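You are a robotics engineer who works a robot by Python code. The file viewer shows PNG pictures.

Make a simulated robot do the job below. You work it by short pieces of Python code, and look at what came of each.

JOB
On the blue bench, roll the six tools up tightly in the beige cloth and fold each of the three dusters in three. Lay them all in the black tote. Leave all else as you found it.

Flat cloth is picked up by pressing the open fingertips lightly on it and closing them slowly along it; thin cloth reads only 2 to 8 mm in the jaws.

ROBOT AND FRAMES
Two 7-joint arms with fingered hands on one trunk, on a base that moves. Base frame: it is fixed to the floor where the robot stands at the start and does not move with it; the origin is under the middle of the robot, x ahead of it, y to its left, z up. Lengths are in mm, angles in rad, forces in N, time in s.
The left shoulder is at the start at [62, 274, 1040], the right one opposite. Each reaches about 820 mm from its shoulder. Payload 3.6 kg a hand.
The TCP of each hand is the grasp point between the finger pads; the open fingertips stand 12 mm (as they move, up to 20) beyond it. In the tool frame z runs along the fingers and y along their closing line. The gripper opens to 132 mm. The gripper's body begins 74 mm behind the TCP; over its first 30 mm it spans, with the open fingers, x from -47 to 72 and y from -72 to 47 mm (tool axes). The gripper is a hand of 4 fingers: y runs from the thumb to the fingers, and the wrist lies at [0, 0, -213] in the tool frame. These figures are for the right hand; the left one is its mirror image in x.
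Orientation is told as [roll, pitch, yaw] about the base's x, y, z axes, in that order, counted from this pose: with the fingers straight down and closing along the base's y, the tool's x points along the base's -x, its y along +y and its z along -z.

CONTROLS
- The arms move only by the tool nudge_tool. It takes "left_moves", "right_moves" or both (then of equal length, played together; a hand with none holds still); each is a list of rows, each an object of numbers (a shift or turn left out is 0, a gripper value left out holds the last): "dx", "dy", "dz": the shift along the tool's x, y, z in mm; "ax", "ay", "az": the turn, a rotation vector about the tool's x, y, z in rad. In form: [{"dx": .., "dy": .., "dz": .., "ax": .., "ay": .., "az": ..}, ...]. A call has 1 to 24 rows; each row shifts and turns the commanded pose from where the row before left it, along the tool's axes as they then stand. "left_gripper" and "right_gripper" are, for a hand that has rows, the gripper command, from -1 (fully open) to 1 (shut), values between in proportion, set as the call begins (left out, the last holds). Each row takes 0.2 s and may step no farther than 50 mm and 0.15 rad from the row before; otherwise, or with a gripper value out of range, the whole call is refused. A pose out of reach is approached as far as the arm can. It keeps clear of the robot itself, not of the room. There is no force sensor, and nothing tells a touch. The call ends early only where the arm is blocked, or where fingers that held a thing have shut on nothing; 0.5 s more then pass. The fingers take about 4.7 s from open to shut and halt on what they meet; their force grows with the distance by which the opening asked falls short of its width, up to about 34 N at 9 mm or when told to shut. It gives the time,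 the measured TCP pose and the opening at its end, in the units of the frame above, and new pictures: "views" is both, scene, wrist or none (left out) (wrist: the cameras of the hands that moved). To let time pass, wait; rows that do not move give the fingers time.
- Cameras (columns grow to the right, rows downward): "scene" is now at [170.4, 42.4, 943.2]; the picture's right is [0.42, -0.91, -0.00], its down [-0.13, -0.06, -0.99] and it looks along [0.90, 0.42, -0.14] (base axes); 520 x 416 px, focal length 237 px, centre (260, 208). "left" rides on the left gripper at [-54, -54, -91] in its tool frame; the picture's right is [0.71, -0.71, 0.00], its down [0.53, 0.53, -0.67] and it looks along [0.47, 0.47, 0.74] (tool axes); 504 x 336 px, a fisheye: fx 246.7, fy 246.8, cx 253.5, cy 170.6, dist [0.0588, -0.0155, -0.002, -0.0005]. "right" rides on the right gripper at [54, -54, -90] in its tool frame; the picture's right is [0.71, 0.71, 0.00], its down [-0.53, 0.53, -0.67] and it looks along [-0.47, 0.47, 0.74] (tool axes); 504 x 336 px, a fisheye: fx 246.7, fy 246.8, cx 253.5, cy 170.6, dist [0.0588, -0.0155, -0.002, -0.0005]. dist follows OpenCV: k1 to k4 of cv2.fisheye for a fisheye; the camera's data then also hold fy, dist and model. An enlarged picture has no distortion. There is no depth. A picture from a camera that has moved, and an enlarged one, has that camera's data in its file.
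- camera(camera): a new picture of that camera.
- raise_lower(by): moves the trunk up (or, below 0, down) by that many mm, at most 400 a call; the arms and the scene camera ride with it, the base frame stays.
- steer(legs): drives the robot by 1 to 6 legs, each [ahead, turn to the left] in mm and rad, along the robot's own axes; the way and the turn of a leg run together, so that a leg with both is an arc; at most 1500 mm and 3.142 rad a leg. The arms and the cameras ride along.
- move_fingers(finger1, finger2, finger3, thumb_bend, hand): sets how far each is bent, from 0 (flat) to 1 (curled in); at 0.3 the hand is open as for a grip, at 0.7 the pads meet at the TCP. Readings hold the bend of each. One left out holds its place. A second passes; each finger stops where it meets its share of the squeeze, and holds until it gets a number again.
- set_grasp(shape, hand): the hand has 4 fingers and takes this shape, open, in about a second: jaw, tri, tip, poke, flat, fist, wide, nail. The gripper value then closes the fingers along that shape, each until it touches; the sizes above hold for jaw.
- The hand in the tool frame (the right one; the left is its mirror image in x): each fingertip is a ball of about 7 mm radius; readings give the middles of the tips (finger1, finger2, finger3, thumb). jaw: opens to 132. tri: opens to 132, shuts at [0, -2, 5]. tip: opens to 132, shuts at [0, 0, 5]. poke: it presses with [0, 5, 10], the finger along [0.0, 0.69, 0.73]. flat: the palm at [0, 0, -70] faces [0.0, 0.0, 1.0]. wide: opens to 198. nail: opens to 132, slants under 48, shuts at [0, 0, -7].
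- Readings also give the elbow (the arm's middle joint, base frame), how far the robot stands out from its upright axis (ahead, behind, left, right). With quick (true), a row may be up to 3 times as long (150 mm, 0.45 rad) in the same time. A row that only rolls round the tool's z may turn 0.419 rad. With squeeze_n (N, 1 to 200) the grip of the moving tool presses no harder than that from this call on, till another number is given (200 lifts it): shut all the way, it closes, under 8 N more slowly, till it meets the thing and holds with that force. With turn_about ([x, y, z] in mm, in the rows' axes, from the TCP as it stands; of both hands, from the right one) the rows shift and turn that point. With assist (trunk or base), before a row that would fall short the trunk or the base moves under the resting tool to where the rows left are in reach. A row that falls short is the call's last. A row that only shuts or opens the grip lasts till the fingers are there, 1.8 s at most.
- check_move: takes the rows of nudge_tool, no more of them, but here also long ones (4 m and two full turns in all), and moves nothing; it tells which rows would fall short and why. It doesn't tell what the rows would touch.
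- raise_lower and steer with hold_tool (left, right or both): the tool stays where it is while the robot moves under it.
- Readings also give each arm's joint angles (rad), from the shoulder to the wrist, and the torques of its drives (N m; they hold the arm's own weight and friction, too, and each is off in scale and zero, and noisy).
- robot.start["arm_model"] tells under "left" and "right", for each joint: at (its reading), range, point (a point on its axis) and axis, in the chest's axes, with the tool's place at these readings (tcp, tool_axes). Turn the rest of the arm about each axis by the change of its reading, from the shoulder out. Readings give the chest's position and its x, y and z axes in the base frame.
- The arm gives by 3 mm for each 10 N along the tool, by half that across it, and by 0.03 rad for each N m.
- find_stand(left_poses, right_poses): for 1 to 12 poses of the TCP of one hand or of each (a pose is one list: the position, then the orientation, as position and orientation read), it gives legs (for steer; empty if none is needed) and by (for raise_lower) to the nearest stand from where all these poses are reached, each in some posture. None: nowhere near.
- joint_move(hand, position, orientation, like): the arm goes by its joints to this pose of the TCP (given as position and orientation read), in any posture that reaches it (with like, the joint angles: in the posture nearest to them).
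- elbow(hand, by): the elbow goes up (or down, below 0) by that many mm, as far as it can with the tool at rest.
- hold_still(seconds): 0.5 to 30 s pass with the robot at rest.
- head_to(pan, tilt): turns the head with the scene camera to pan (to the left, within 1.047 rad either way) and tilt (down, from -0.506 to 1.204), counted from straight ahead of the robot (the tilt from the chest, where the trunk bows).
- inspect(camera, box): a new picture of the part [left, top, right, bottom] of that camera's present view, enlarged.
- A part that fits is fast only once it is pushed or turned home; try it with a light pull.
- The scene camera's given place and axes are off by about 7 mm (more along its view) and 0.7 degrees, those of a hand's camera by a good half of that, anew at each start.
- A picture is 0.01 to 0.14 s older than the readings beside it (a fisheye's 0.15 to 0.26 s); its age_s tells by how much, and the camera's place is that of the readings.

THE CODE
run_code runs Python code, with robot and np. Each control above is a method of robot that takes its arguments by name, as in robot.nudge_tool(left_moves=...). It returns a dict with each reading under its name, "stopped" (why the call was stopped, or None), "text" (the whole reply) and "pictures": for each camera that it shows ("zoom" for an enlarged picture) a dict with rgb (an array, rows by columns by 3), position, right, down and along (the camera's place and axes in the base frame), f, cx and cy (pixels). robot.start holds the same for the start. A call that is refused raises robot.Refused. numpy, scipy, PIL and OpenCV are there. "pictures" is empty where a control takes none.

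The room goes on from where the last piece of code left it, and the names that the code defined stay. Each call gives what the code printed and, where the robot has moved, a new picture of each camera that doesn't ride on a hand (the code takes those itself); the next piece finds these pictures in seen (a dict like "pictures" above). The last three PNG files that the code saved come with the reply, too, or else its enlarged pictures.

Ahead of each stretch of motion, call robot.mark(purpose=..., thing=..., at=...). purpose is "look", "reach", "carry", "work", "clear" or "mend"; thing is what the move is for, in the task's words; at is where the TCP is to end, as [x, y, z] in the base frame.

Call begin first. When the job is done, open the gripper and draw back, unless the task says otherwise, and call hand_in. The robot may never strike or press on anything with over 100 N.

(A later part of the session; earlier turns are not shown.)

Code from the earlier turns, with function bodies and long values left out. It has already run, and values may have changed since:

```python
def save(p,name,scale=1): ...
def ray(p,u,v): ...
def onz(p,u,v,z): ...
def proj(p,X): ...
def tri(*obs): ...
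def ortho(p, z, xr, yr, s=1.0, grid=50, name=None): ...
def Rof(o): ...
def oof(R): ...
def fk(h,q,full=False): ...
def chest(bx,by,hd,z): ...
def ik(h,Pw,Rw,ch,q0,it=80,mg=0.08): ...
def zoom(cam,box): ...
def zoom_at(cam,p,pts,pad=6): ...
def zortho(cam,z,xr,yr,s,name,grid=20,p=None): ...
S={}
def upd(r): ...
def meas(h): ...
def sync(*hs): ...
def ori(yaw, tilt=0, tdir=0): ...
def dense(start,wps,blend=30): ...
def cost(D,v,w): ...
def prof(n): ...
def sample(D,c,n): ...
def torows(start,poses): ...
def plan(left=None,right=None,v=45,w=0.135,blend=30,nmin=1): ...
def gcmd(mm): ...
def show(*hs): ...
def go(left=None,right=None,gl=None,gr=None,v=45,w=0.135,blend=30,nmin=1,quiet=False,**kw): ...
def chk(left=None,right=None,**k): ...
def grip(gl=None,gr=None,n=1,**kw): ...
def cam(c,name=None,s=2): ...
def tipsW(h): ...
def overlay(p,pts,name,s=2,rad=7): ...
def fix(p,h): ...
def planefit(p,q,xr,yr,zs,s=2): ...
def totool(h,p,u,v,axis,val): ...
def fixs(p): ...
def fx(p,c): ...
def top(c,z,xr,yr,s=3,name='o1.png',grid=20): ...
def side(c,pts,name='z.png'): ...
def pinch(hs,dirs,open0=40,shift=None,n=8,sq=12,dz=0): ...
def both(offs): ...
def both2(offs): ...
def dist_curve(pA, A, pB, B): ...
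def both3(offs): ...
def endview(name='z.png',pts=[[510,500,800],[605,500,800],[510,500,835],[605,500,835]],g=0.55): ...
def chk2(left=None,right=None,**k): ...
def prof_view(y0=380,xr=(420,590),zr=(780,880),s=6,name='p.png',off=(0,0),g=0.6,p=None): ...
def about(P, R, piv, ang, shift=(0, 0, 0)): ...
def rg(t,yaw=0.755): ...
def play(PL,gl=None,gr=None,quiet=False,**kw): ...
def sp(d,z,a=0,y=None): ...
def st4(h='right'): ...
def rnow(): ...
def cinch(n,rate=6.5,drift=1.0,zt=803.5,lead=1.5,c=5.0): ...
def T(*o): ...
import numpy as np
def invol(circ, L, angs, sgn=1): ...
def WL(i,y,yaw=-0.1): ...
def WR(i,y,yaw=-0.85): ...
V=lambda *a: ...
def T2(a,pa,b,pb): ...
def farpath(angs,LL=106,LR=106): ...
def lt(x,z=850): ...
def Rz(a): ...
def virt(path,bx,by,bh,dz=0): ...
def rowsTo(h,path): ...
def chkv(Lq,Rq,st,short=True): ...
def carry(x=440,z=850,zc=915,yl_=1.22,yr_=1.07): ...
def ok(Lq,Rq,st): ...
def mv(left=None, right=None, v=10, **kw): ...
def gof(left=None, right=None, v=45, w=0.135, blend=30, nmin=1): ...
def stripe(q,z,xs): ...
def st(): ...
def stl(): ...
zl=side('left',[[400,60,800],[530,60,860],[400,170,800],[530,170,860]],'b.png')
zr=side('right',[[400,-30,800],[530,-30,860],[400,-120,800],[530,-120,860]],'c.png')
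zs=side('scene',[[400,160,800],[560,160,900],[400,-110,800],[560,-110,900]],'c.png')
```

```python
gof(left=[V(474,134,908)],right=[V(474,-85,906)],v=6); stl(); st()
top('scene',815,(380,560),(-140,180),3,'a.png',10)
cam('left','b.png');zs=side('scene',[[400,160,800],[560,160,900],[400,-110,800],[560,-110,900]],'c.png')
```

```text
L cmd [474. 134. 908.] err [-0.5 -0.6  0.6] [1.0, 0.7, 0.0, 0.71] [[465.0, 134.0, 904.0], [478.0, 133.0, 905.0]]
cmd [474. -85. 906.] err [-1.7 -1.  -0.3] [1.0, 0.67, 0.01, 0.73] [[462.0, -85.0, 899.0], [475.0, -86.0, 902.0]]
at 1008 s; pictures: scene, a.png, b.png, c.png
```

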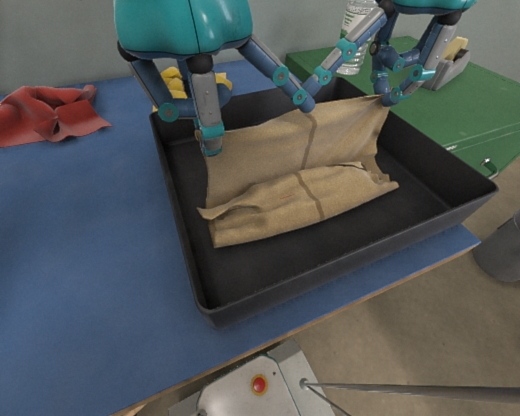

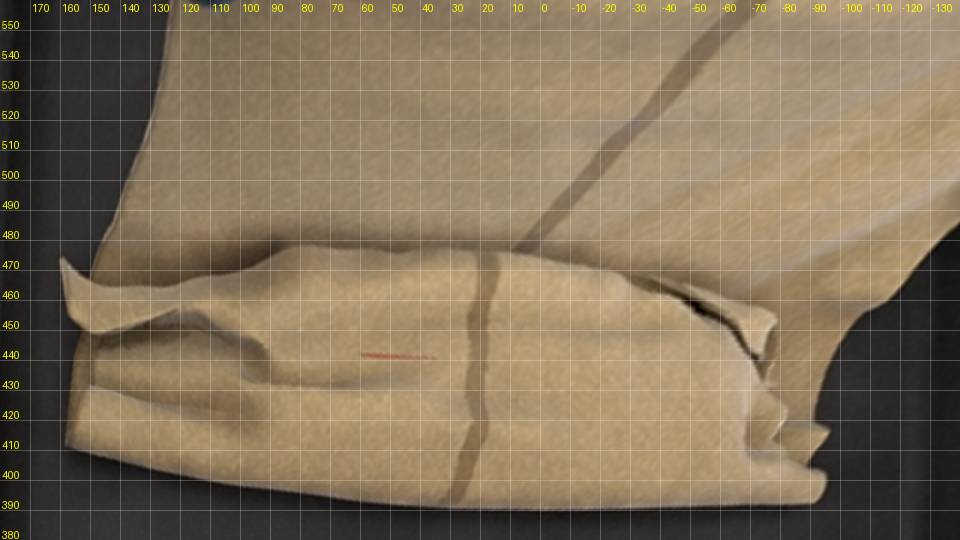

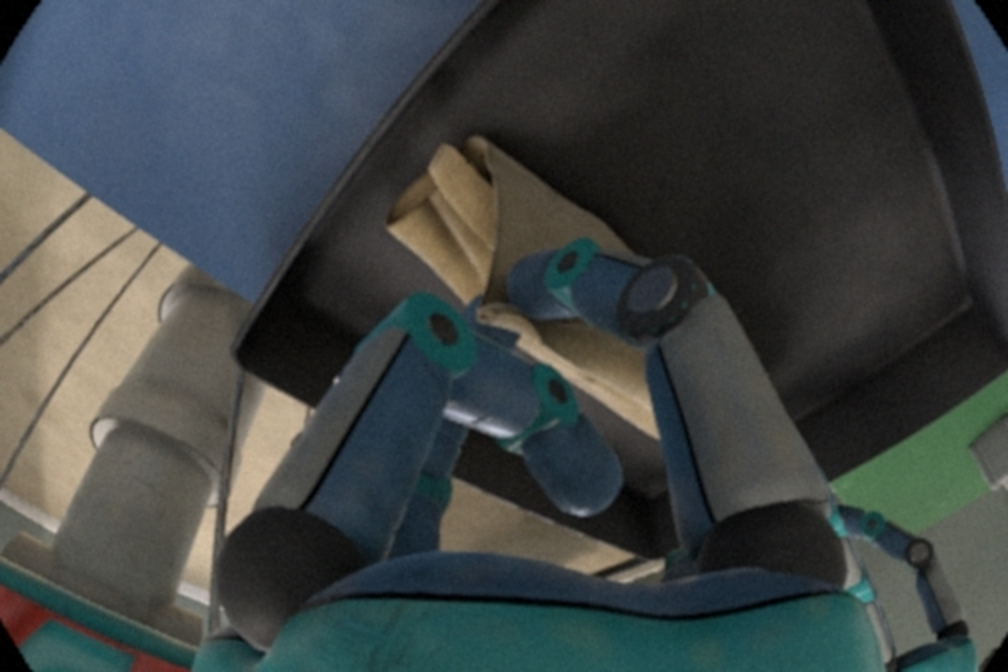

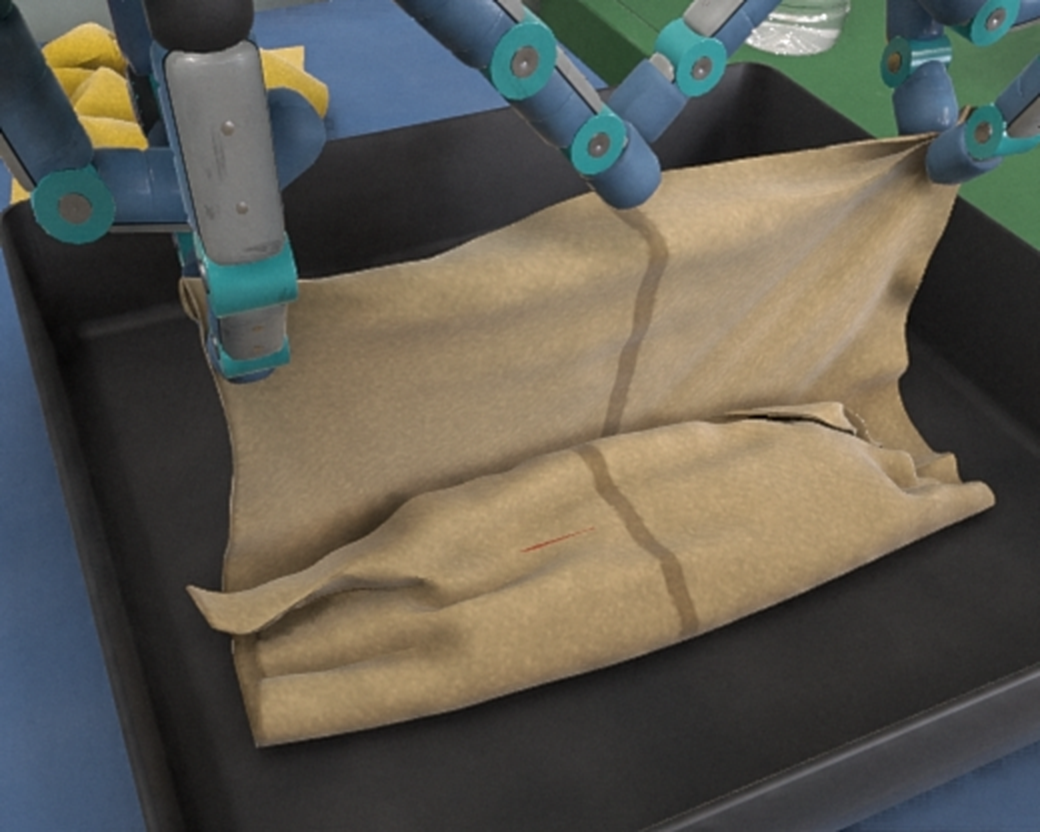

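```python
Lw=[V(556,134,880),V(600,134,878)]; Rw=[V(554,-85,877),V(597,-85,875)]
print(chk2(left=Lw+[V(560,134,910),V(485,134,955),V(400,134,900),V(398,134,838)],right=Rw+[V(560,-85,908),V(485,-85,953),V(400,-85,898),V(398,-85,836)]))
```

```text
every row is in reach
at 1008 s; pictures: scene
```

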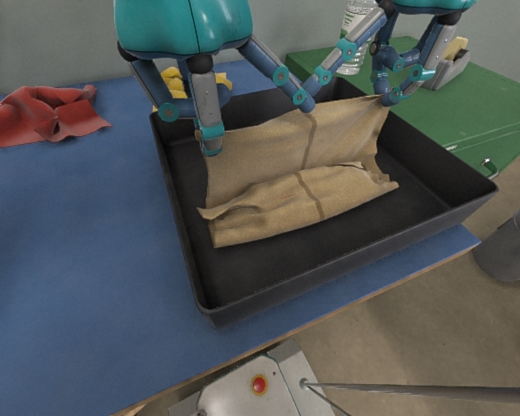

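```python
print(Lw, Rw)
st(); stl()
cam('scene','a.png'); cam('left','b.png'); cam('right','c.png')
```

```text
[array([556., 134., 880.]), array([600., 134., 878.])] [array([554., -85., 877.]), array([597., -85., 875.])]
cmd [474. -85. 906.] err [-1.7 -1.  -0.3] [1.0, 0.67, 0.01, 0.73] [[462.0, -85.0, 899.0], [475.0, -86.0, 902.0]]
L cmd [474. 134. 908.] err [-0.5 -0.6  0.6] [1.0, 0.7, 0.0, 0.71] [[465.0, 134.0, 904.0], [478.0, 133.0, 905.0]]
at 1008 s; pictures: a.png, b.png, c.png
```

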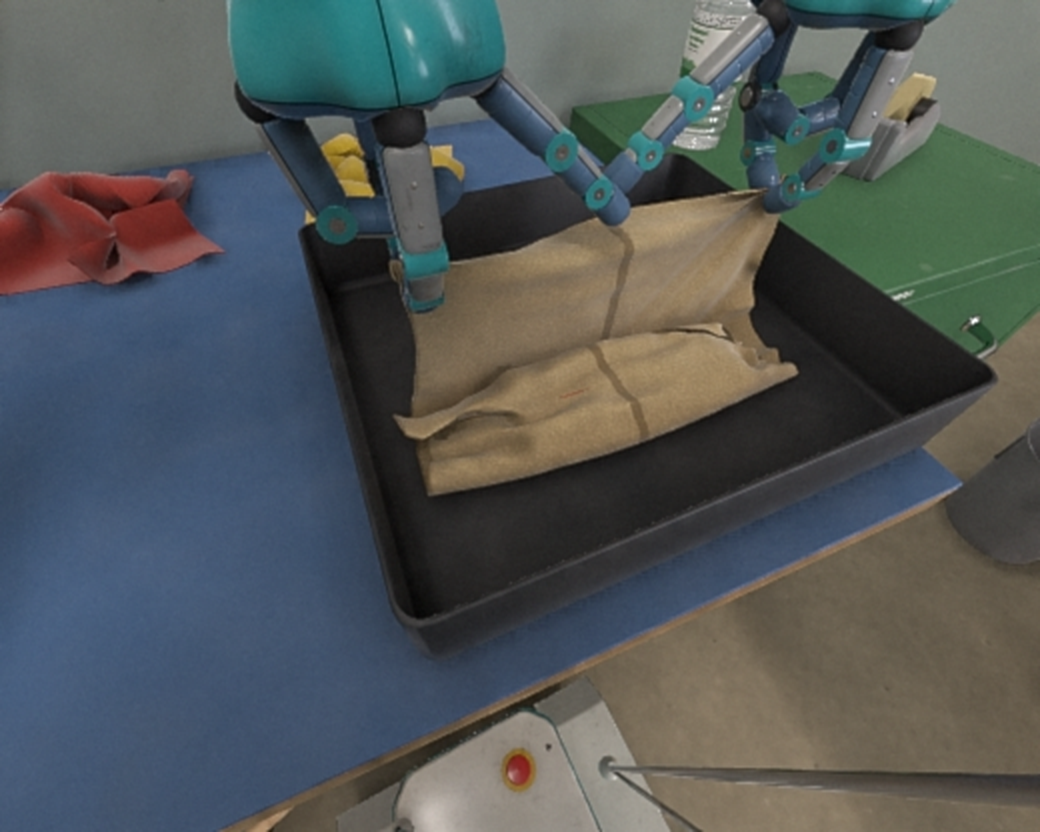

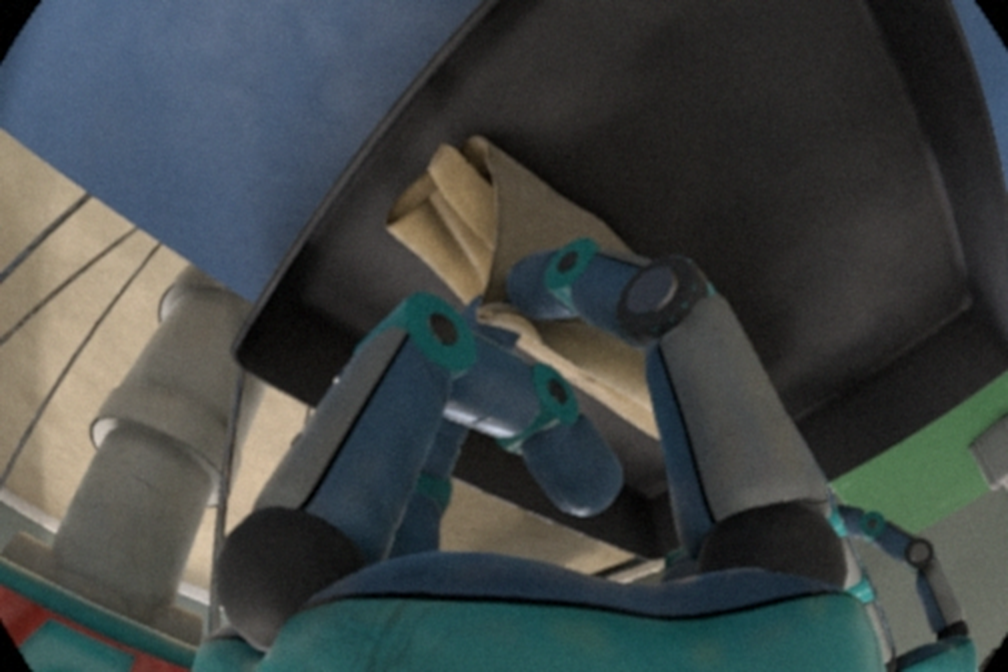

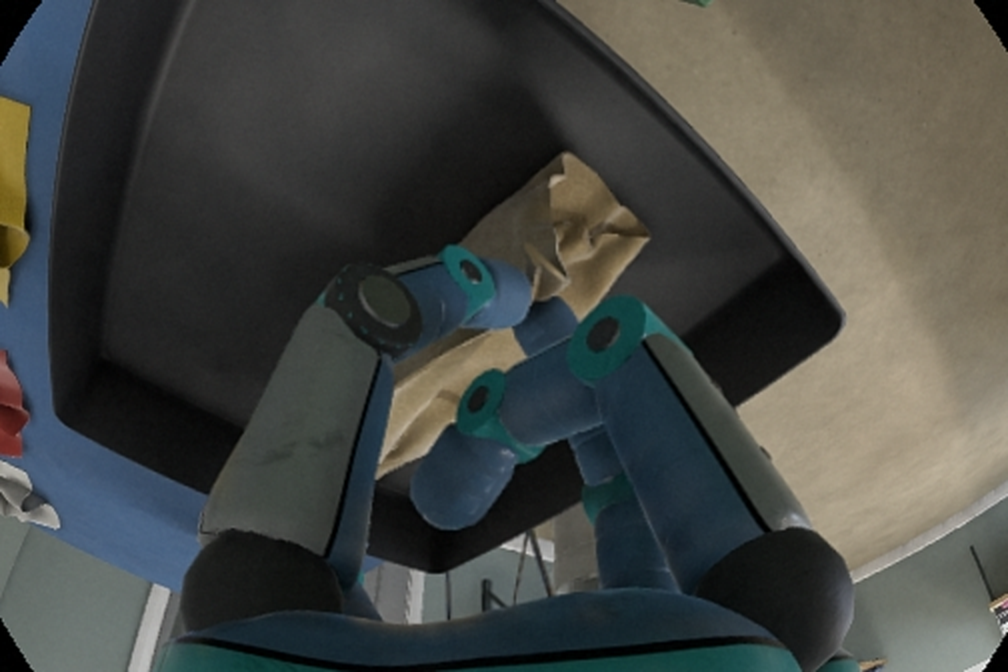

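```python
robot.mark(purpose="work", thing="beige cloth with the six tools", at=[600,134,878])
r=gof(left=[V(520,134,897),V(556,134,880),V(600,134,878)],right=[V(519,-85,895),V(554,-85,877),V(597,-85,875)],v=22,blend=20)
st(); stl()
cam('scene','a.png'); cam('left','b.png'); cam('right','c.png')
```

```text
cmd [597. -85. 875.] err [-1.8 -0.8 -0.7] [1.0, 0.67, 0.01, 0.73] [[585.0, -85.0, 868.0], [598.0, -86.0, 871.0]]
L cmd [600. 134. 878.] err [-0.3 -0.3  0.6] [1.0, 0.7, 0.0, 0.71] [[591.0, 135.0, 874.0], [605.0, 134.0, 875.0]]
at 1011 s; pictures: scene, a.png, b.png, c.png
```

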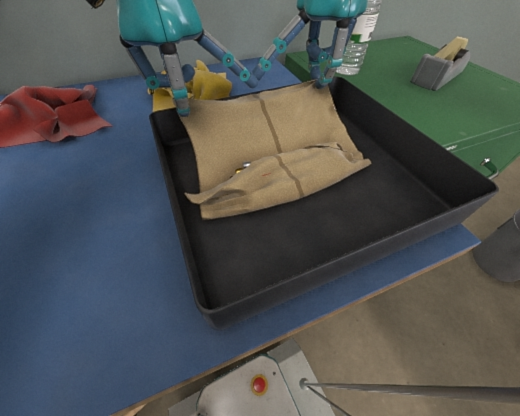

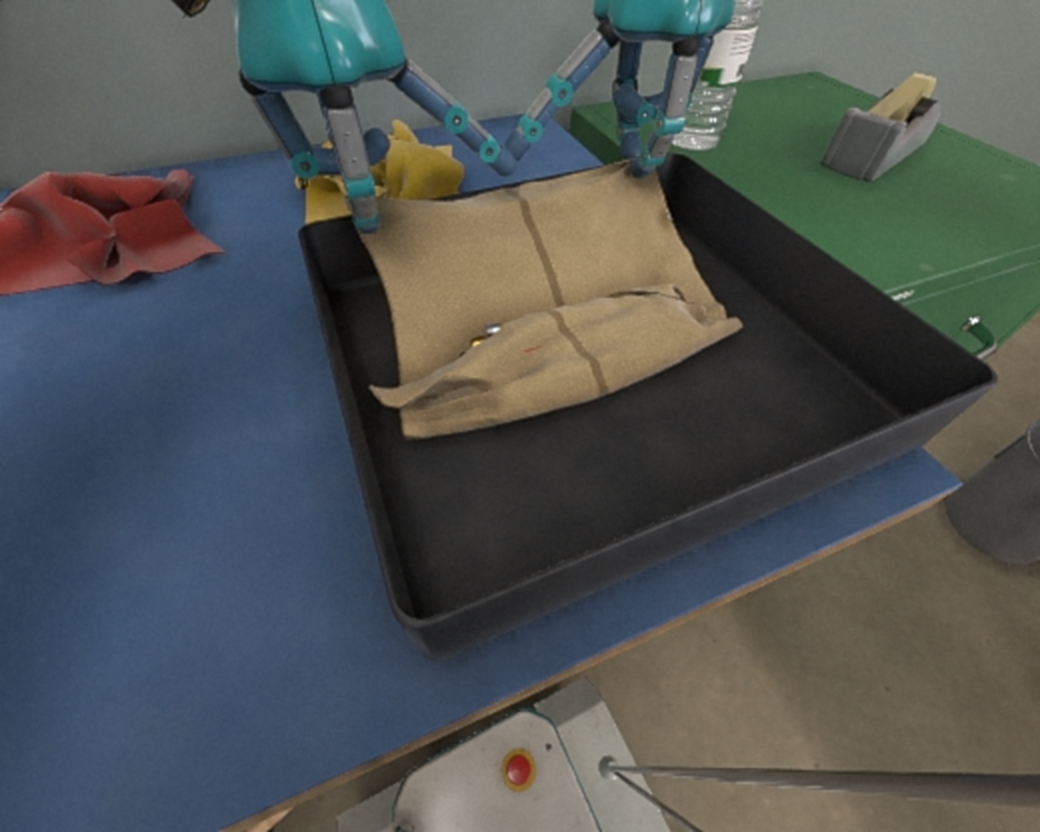

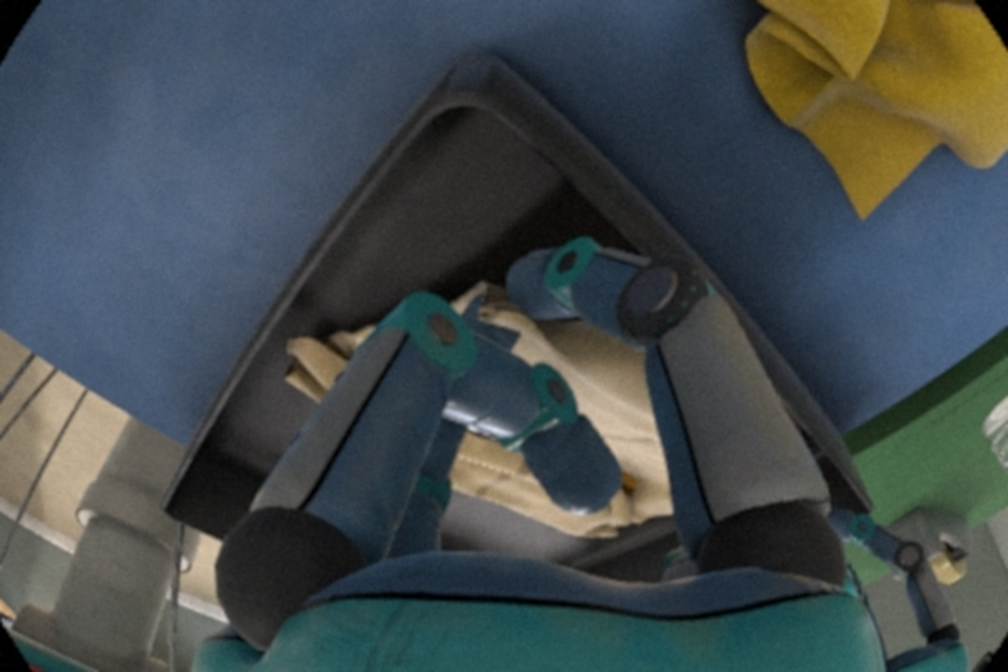

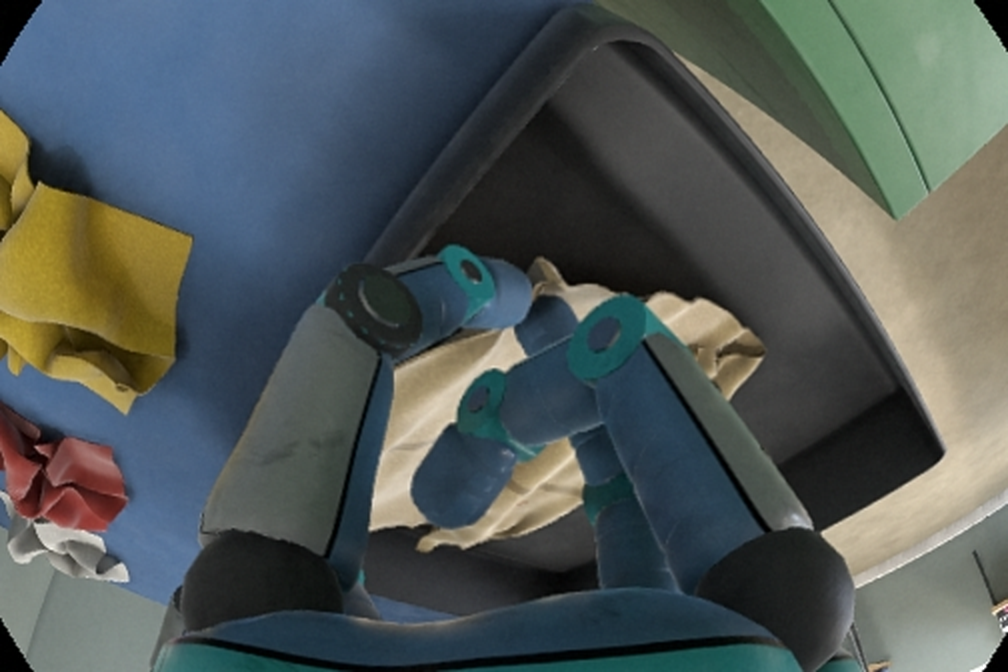

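```python
zs=side('scene',[V(440,150,805),V(440,-110,805),V(560,150,840),V(560,-110,840)],'a.png')
top('scene',806,(400,620),(-130,180),3,'b.png')
zl=side('left',[V(440,150,805),V(440,-80,805),V(560,150,820),V(560,-80,820)],'c.png')
```

```text
at 1011 s; pictures: a.png, b.png, c.png
```

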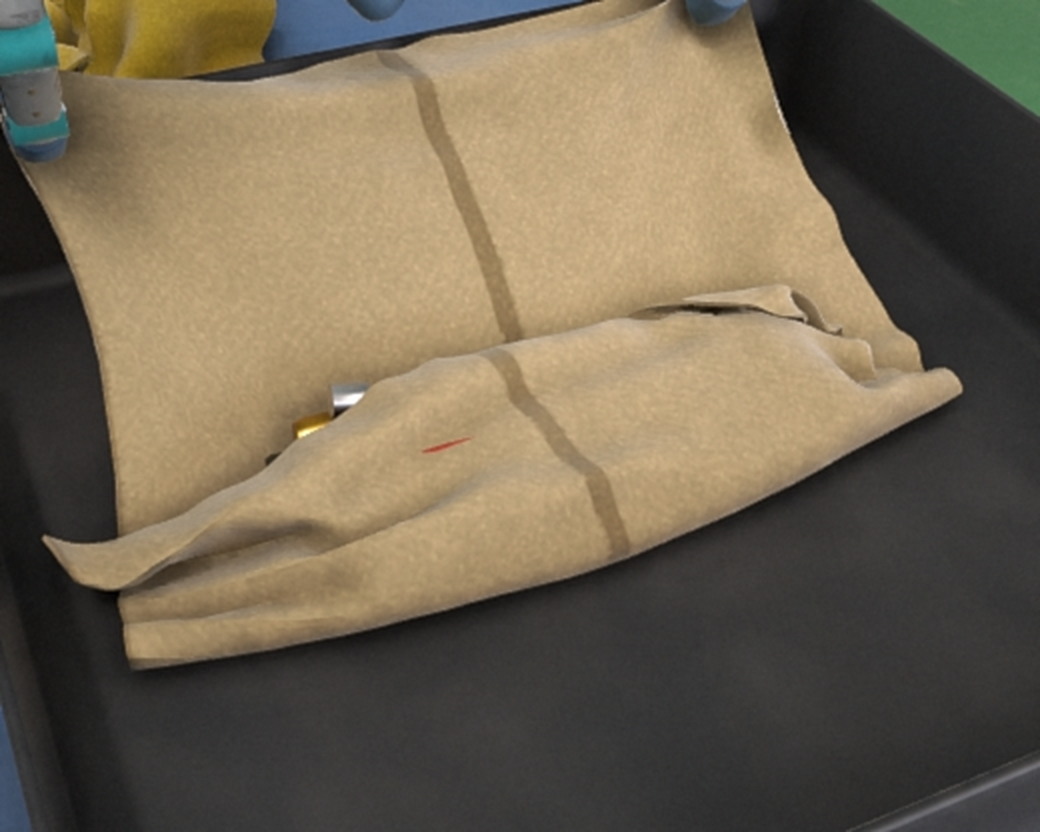

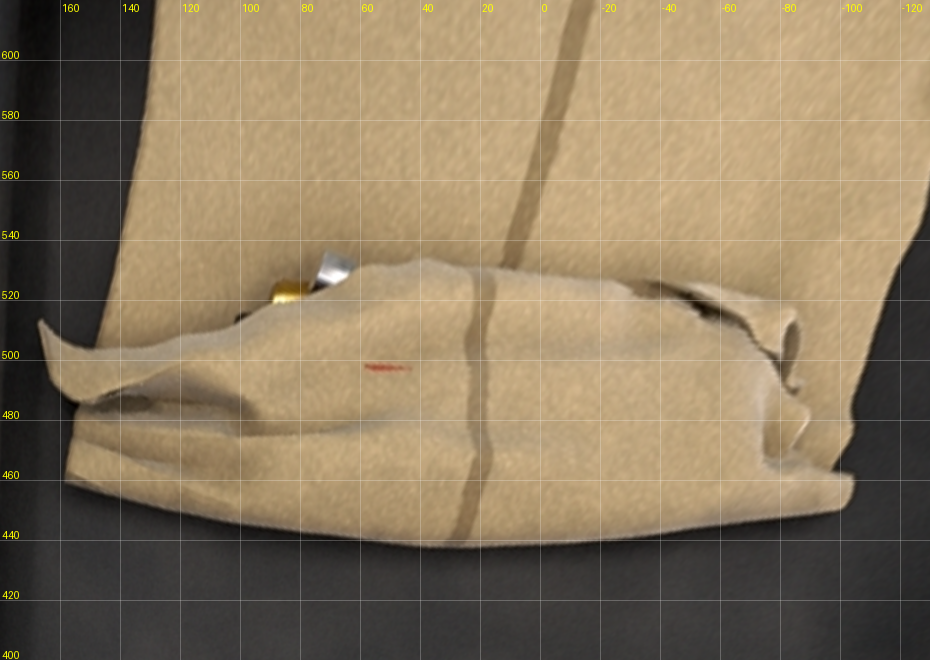

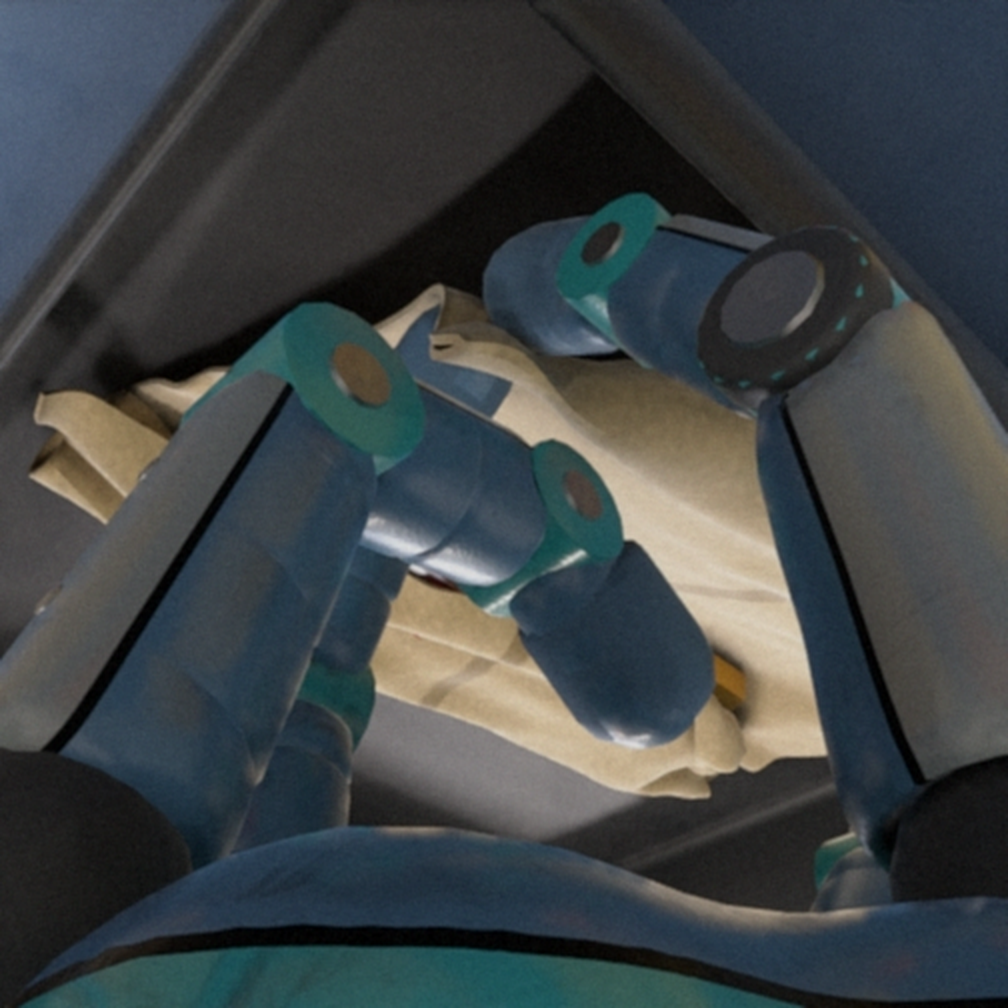

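```python
robot.mark(purpose="work", thing="beige cloth with the six tools", at=[510,134,936])
r=gof(left=[V(560,134,910),V(510,134,936)],right=[V(558,-85,908),V(509,-85,934)],v=18,blend=20)
st(); stl()
zs=side('scene',[V(420,150,805),V(420,-110,805),V(530,150,860),V(530,-110,860)],'a.png')
zl=side('left',[V(430,160,805),V(430,60,805),V(540,160,820),V(540,60,820)],'b.png')
zr=side('right',[V(430,-110,805),V(430,-10,805),V(540,-110,820),V(540,-10,820)],'c.png')
```

```text
cmd [509. -85. 934.] err [-2.3 -1.3 -0.8] [1.0, 0.67, 0.01, 0.73] [[497.0, -85.0, 927.0], [509.0, -87.0, 930.0]]
L cmd [510. 134. 936.] err [0.  0.1 0.6] [1.0, 0.7, 0.0, 0.71] [[501.0, 135.0, 932.0], [516.0, 134.0, 933.0]]
at 1013 s; pictures: scene, a.png, b.png, c.png
```

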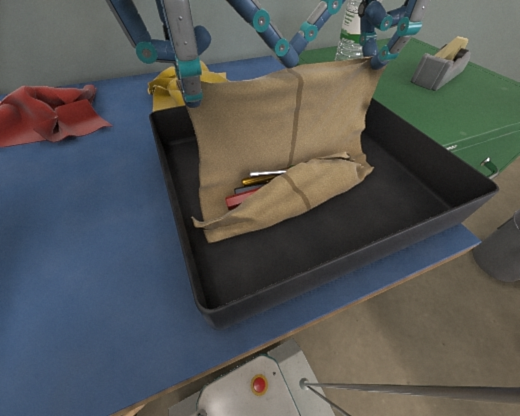

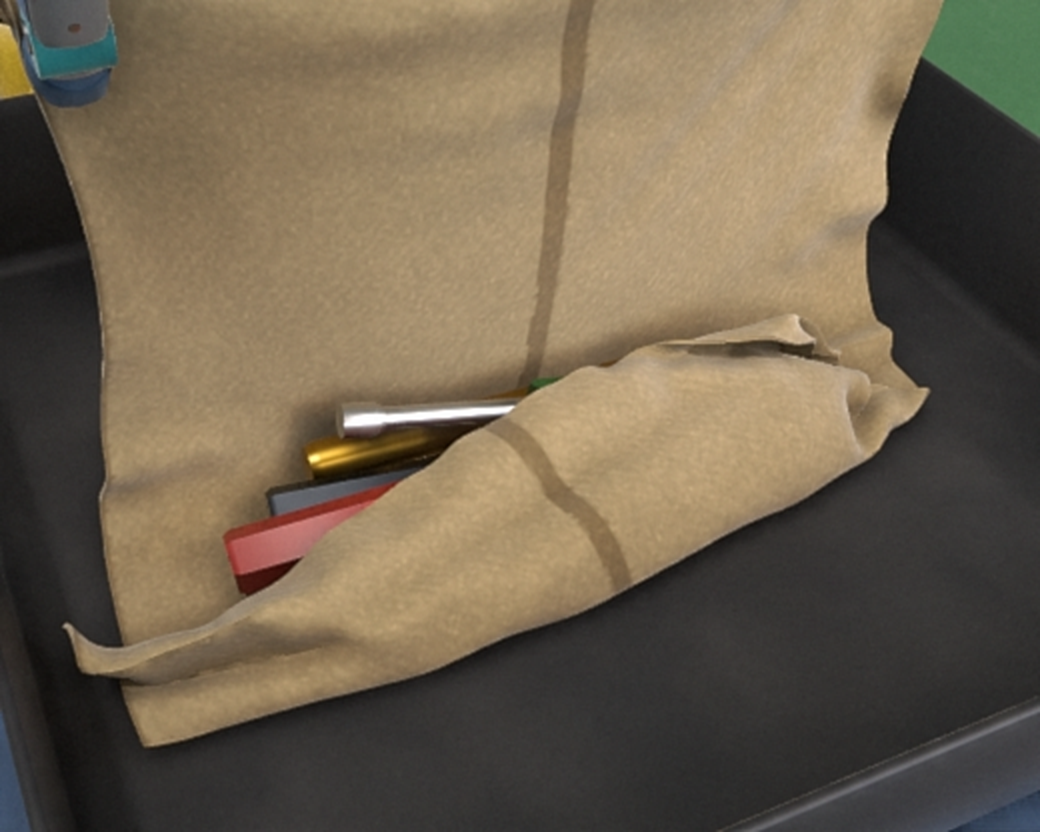

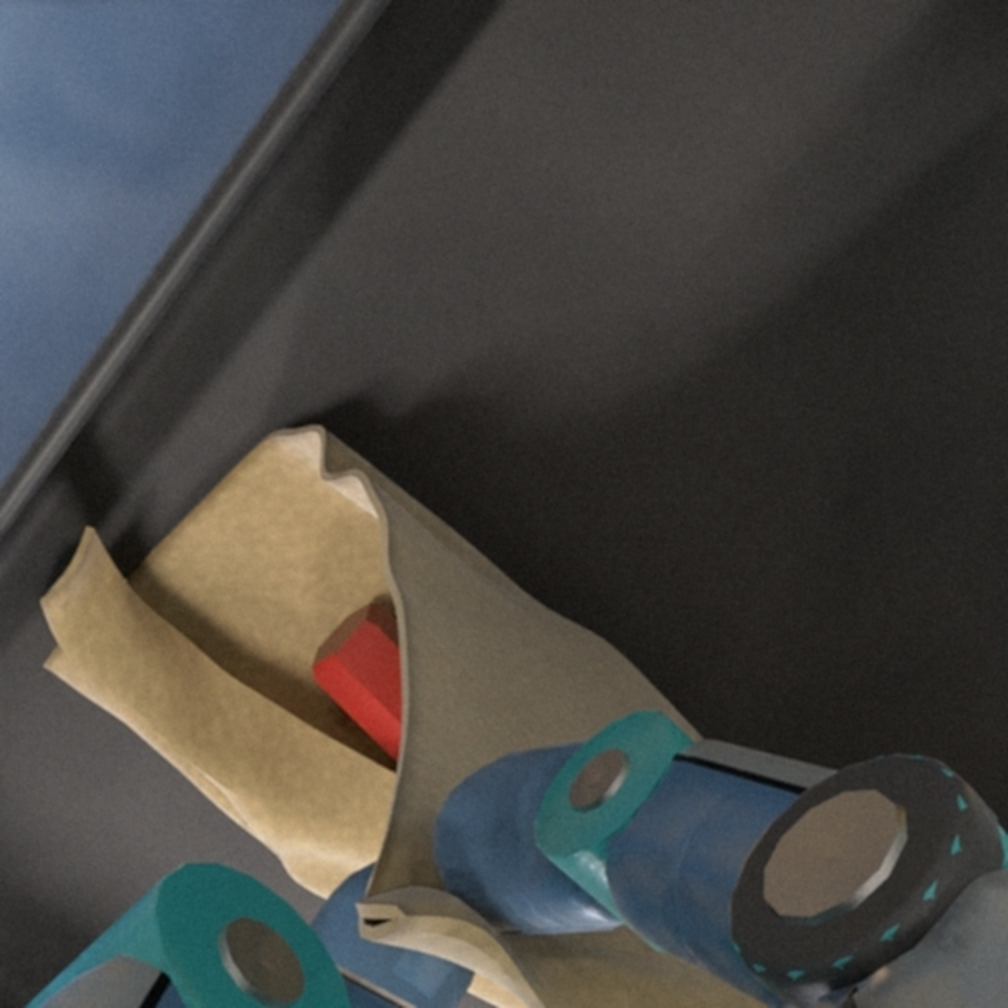

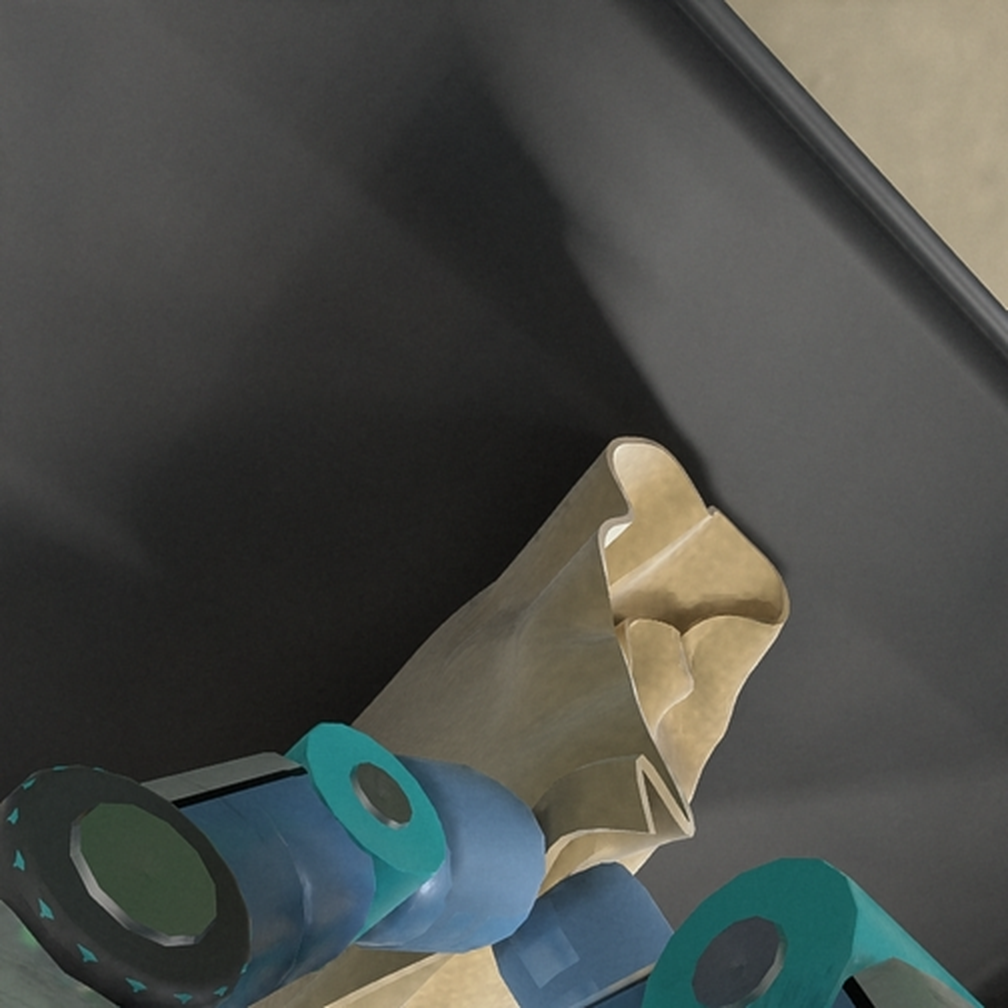

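```python
print('red',T2(zs,(226,540),zl,(316,662)))
print('Lfold',T2(zs,(146,745),zl,(46,663)))
print('Lcorner',T2(zs,(66,626),zl,(90,528)))
print('LB',T2(zs,(103,490),zl,(325,478)))
print('Rfold',T2(zs,(928,392),zr,(786,615)))
s=1040/zs['rgb'].shape[1]
for nm,(uu,vv),zz in [('silver',(342,420),820),('silver',(342,420),828),('gold',(310,458),812),('gray',(268,500),815),('red',(228,555),815),('frontmid',(625,590),806),('frontR',(865,460),806),('frontL',(430,672),806),('topmid',(590,368),835),('topR',(795,316),840)]:
    print(nm,zz,onz(zs,uu/s,vv/s,zz).round(0))
top('scene',815,(400,620),(-130,180),3,'b.png')
```

```text
red (array([464.9, 126.8, 821.7]), [2.4, 2.4])
Lfold (array([425.1, 162.1, 807.4]), [0.7, 0.7])
Lcorner (array([458.6, 170. , 818.9]), [0.9, 0.9])
LB (array([492.5, 148.3, 825.6]), [0.0, 0.0])
Rfold (array([441.4, -90.7, 808.9]), [3.1, 3.1])
silver 820 [495.  78. 820.]
silver 828 [487.  82. 828.]
gold 812 [492.  90. 812.]
gray 815 [480. 108. 815.]
red 815 [466. 124. 815.]
frontmid 806 [416.  31. 806.]
frontR 806 [427. -59. 806.]
frontL 806 [415.  90. 806.]
topmid 835 [470.  14. 835.]
topR 840 [459. -47. 840.]
at 1013 s; pictures: b.png
```

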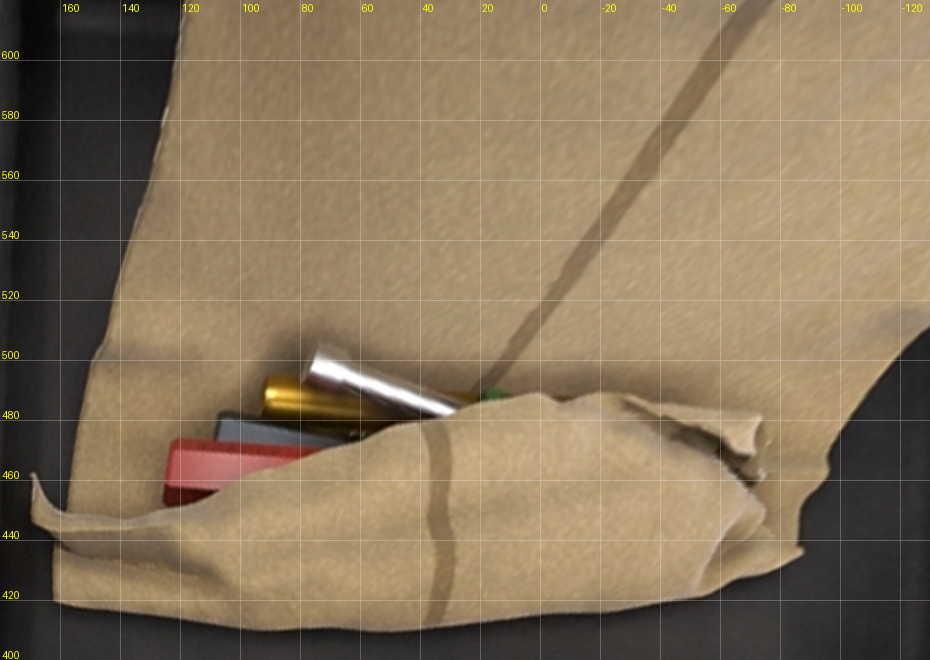

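```python
print(np.round(S['left_joints'],2) if 'left_joints' in S else [k for k in S])
am=robot.start['arm_model']
print([j['range'] for j in am['right']['joints']] if 'joints' in am['right'] else am['right'].keys())
print(tipsW('left').round(0),tipsW('right').round(0))
```

```text
['stopped', 'time', 'left_position', 'left_orientation', 'left_gripper_width', 'left_shape', 'left_bend', 'left_fingertips', 'left_joint angles', 'left_joint torques', 'left_elbow', 'right_position', 'right_orientation', 'right_gripper_width', 'right_shape', 'right_bend', 'right_fingertips', 'right_joint angles', 'right_joint torques', 'right_elbow', 'trunk travel left (down, up)', 'robot x, y, heading', 'stands out', 'chest position', 'chest axes', 'head pan, tilt', "left joints allow a turn about the tool's z of", "right joints allow a turn about the tool's z of", 'right hand out of reach, approached as far as the arm can', 'stopped in row 4 (right hand)', 'stopped in leg 1']
dict_keys(['at', 'range', 'point', 'axis', 'slides', 'tcp', 'tool_axes'])
[[509. 117. 975.]
 [501. 135. 932.]
 [504.  36. 948.]
 [516. 134. 933.]] [[510. -70. 971.]
 [497. -85. 927.]
 [521.  11. 944.]
 [509. -87. 930.]]
at 1013 s; pictures: none, as the robot has not moved
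```

```python
def offs(h,R):
    sg=1 if h=='left' else -1
    pts={'f3':[sg*97,0,-11],'k2':[0,60,-40],'kt':[0,-60,-40],'f3base':[sg*30,0,-80],'wrist':[0,0,-213]}
    return {k:(R@np.array(v,float)).round(0).tolist() for k,v in pts.items()}
for yl_,yr_,t in [(0.4,2.74,0.7),(0.55,2.59,0.7),(0.75,2.39,0.7),(0.55,2.4,0.85)]:
    RL=ori(yl_,t,0); RR=ori(yr_,t,0)
    print(yl_,yr_,t); print(' L',offs('left',RL)); print(' R',offs('right',RR))
    print(' ',chk2(left=[(V(550,130,900),RL),(V(510,128,872),RL),(V(580,128,894),RL)],right=[(V(548,-82,900),RR),(V(512,-80,875),RR),(V(580,-80,900),RR)]))
print(np.round(S['left_joint angles'],2),np.round(S['right_joint angles'],2))
print(np.round(am['left']['range'],2).tolist(),np.round(am['right']['range'],2).tolist())
```

```text
0.4 2.74 0.7
 L {'f3': [-75.0, -38.0, -49.0], 'k2': [-44.0, 55.0, 16.0], 'kt': [-8.0, -55.0, 46.0], 'f3base': [-73.0, -12.0, 43.0], 'wrist': [-137.0, 0.0, 163.0]}
 R {'f3': [-75.0, 38.0, -49.0], 'k2': [-44.0, -55.0, 15.0], 'kt': [-8.0, 55.0, 46.0], 'f3base': [-73.0, 12.0, 43.0], 'wrist': [-137.0, 0.0, 163.0]}
  every row is in reach
0.55 2.59 0.7
 L {'f3': [-70.0, -51.0, -45.0], 'k2': [-50.0, 51.0, 10.0], 'kt': [-2.0, -51.0, 51.0], 'f3base': [-71.0, -16.0, 45.0], 'wrist': [-137.0, 0.0, 163.0]}
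 R {'f3': [-70.0, 51.0, -45.0], 'k2': [-50.0, -51.0, 10.0], 'kt': [-2.0, 51.0, 51.0], 'f3base': [-71.0, 16.0, 45.0], 'wrist': [-137.0, 0.0, 163.0]}
  every row is in reach
0.75 2.39 0.7
 L {'f3': [-61.0, -66.0, -37.0], 'k2': [-57.0, 44.0, 4.0], 'kt': [6.0, -44.0, 57.0], 'f3base': [-68.0, -20.0, 47.0], 'wrist': [-137.0, 0.0, 163.0]}
 R {'f3': [-61.0, 66.0, -37.0], 'k2': [-57.0, -44.0, 4.0], 'kt': [6.0, 44.0, 57.0], 'f3base': [-68.0, 20.0, 47.0], 'wrist': [-137.0, 0.0, 163.0]}
  every row is in reach
0.55 2.4 0.85
 L {'f3': [-63.0, -51.0, -55.0], 'k2': [-51.0, 51.0, 3.0], 'kt': [-9.0, -51.0, 50.0], 'f3base': [-77.0, -16.0, 34.0], 'wrist': [-160.0, 0.0, 141.0]}
 R {'f3': [-55.0, 66.0, -46.0], 'k2': [-57.0, -44.0, -4.0], 'kt': [-3.0, 44.0, 57.0], 'f3base': [-75.0, 20.0, 36.0], 'wrist': [-160.0, 0.0, 141.0]}
  every row is in reach
[ 1.39  0.13 -1.17  1.44 -1.81  1.67  1.45] [ 1.14  1.27 -1.21  2.14  1.49 -1.42 -1.88]
[[-1.15, 2.97], [-0.4, 2.57], [-2.57, 2.57], [0.03, 2.51], [-2.86, 2.86], [-2.01, 2.01], [-3.0, 3.0]] [[-1.15, 2.97], [-0.4, 2.57], [-2.57, 2.57], [0.03, 2.51], [-2.86, 2.86], [-2.01, 2.01], [-3.0, 3.0]]
at 1013 s; pictures: scene
```

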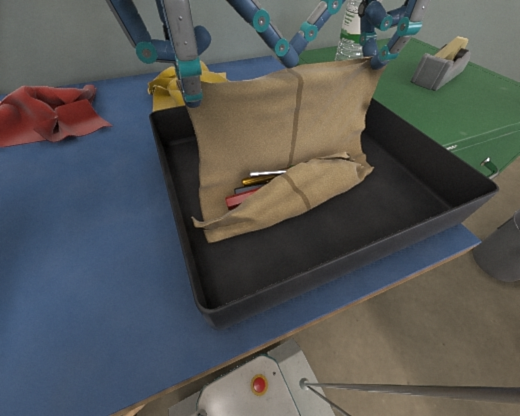

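```python
RLs=ori(0.4,0.7,0); RRs=ori(2.74,0.7,0)
oL=RLs@np.array([97,0,-11.]); oR=RRs@np.array([-97,0,-11.])
print(S['left_fingertips'],S['right_fingertips'],oL,oR)
def FL(x,z,y=86): return V(x,y,z)-oL
def FR(x,z,y=-40): return V(x,y,z)-oR
Lp=[(V(548,128,914),ori(0.8,0.45,0)),(V(505,124,905),RLs),(FL(404,838),RLs),(FL(404,820),RLs)]
Rp=[(V(547,-80,912),ori(2.25,0.45,0)),(V(507,-78,906),RRs),(FR(408,838),RRs),(FR(408,818),RRs)]
print(chk2(left=Lp,right=Rp))
robot.mark(purpose="reach", thing="slack fold of the beige cloth", at=FL(404,820).round().tolist())
r=gof(left=Lp,right=Rp,v=25,w=0.11,blend=15)
st(); stl(); print(tipsW('left')[2].round(1),tipsW('right')[2].round(1))
cam('scene','a.png'); cam('left','b.png'); cam('right','c.png')
```

```text
[[16.6, 0.1, -38.7], [-0.3, 8.5, 4.6], [98.0, -0.2, -11.8], [-0.3, -5.7, 3.1]] [[-16.8, -0.6, -38.3], [0.5, 9.9, 6.6], [-98.4, -0.1, -11.4], [0.1, -2.5, 3.6]] [-75.42  -37.774 -49.143] [-75.374  37.916 -49.104]
right hand would fall short: row 13 (row 13: joint 4, 7 at its end (1 is at the shoulder); short by 33.0 mm and 0.0 rad; another posture of the arm reaches the last pose; with assist the robot looks for a place from which the rows are in reach)
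SHORT left 25.50803583244309
SHORT right 37.78045168787047
cmd [503.9 -79.1 898.8] err [0. 0. 0.] [1.0, 0.68, 0.0, 0.73] [[505.0, -88.0, 891.0], [507.0, -77.0, 897.0]]
L cmd [487.6 124.2 893.3] err [0. 0. 0.] [1.0, 0.71, 0.0, 0.7] [[488.0, 130.0, 889.0], [492.0, 118.0, 891.0]]
[411.3  85.7 843.9] [427.9 -36.  852.2]
at 1017 s; pictures: scene, a.png, b.png, c.png
```

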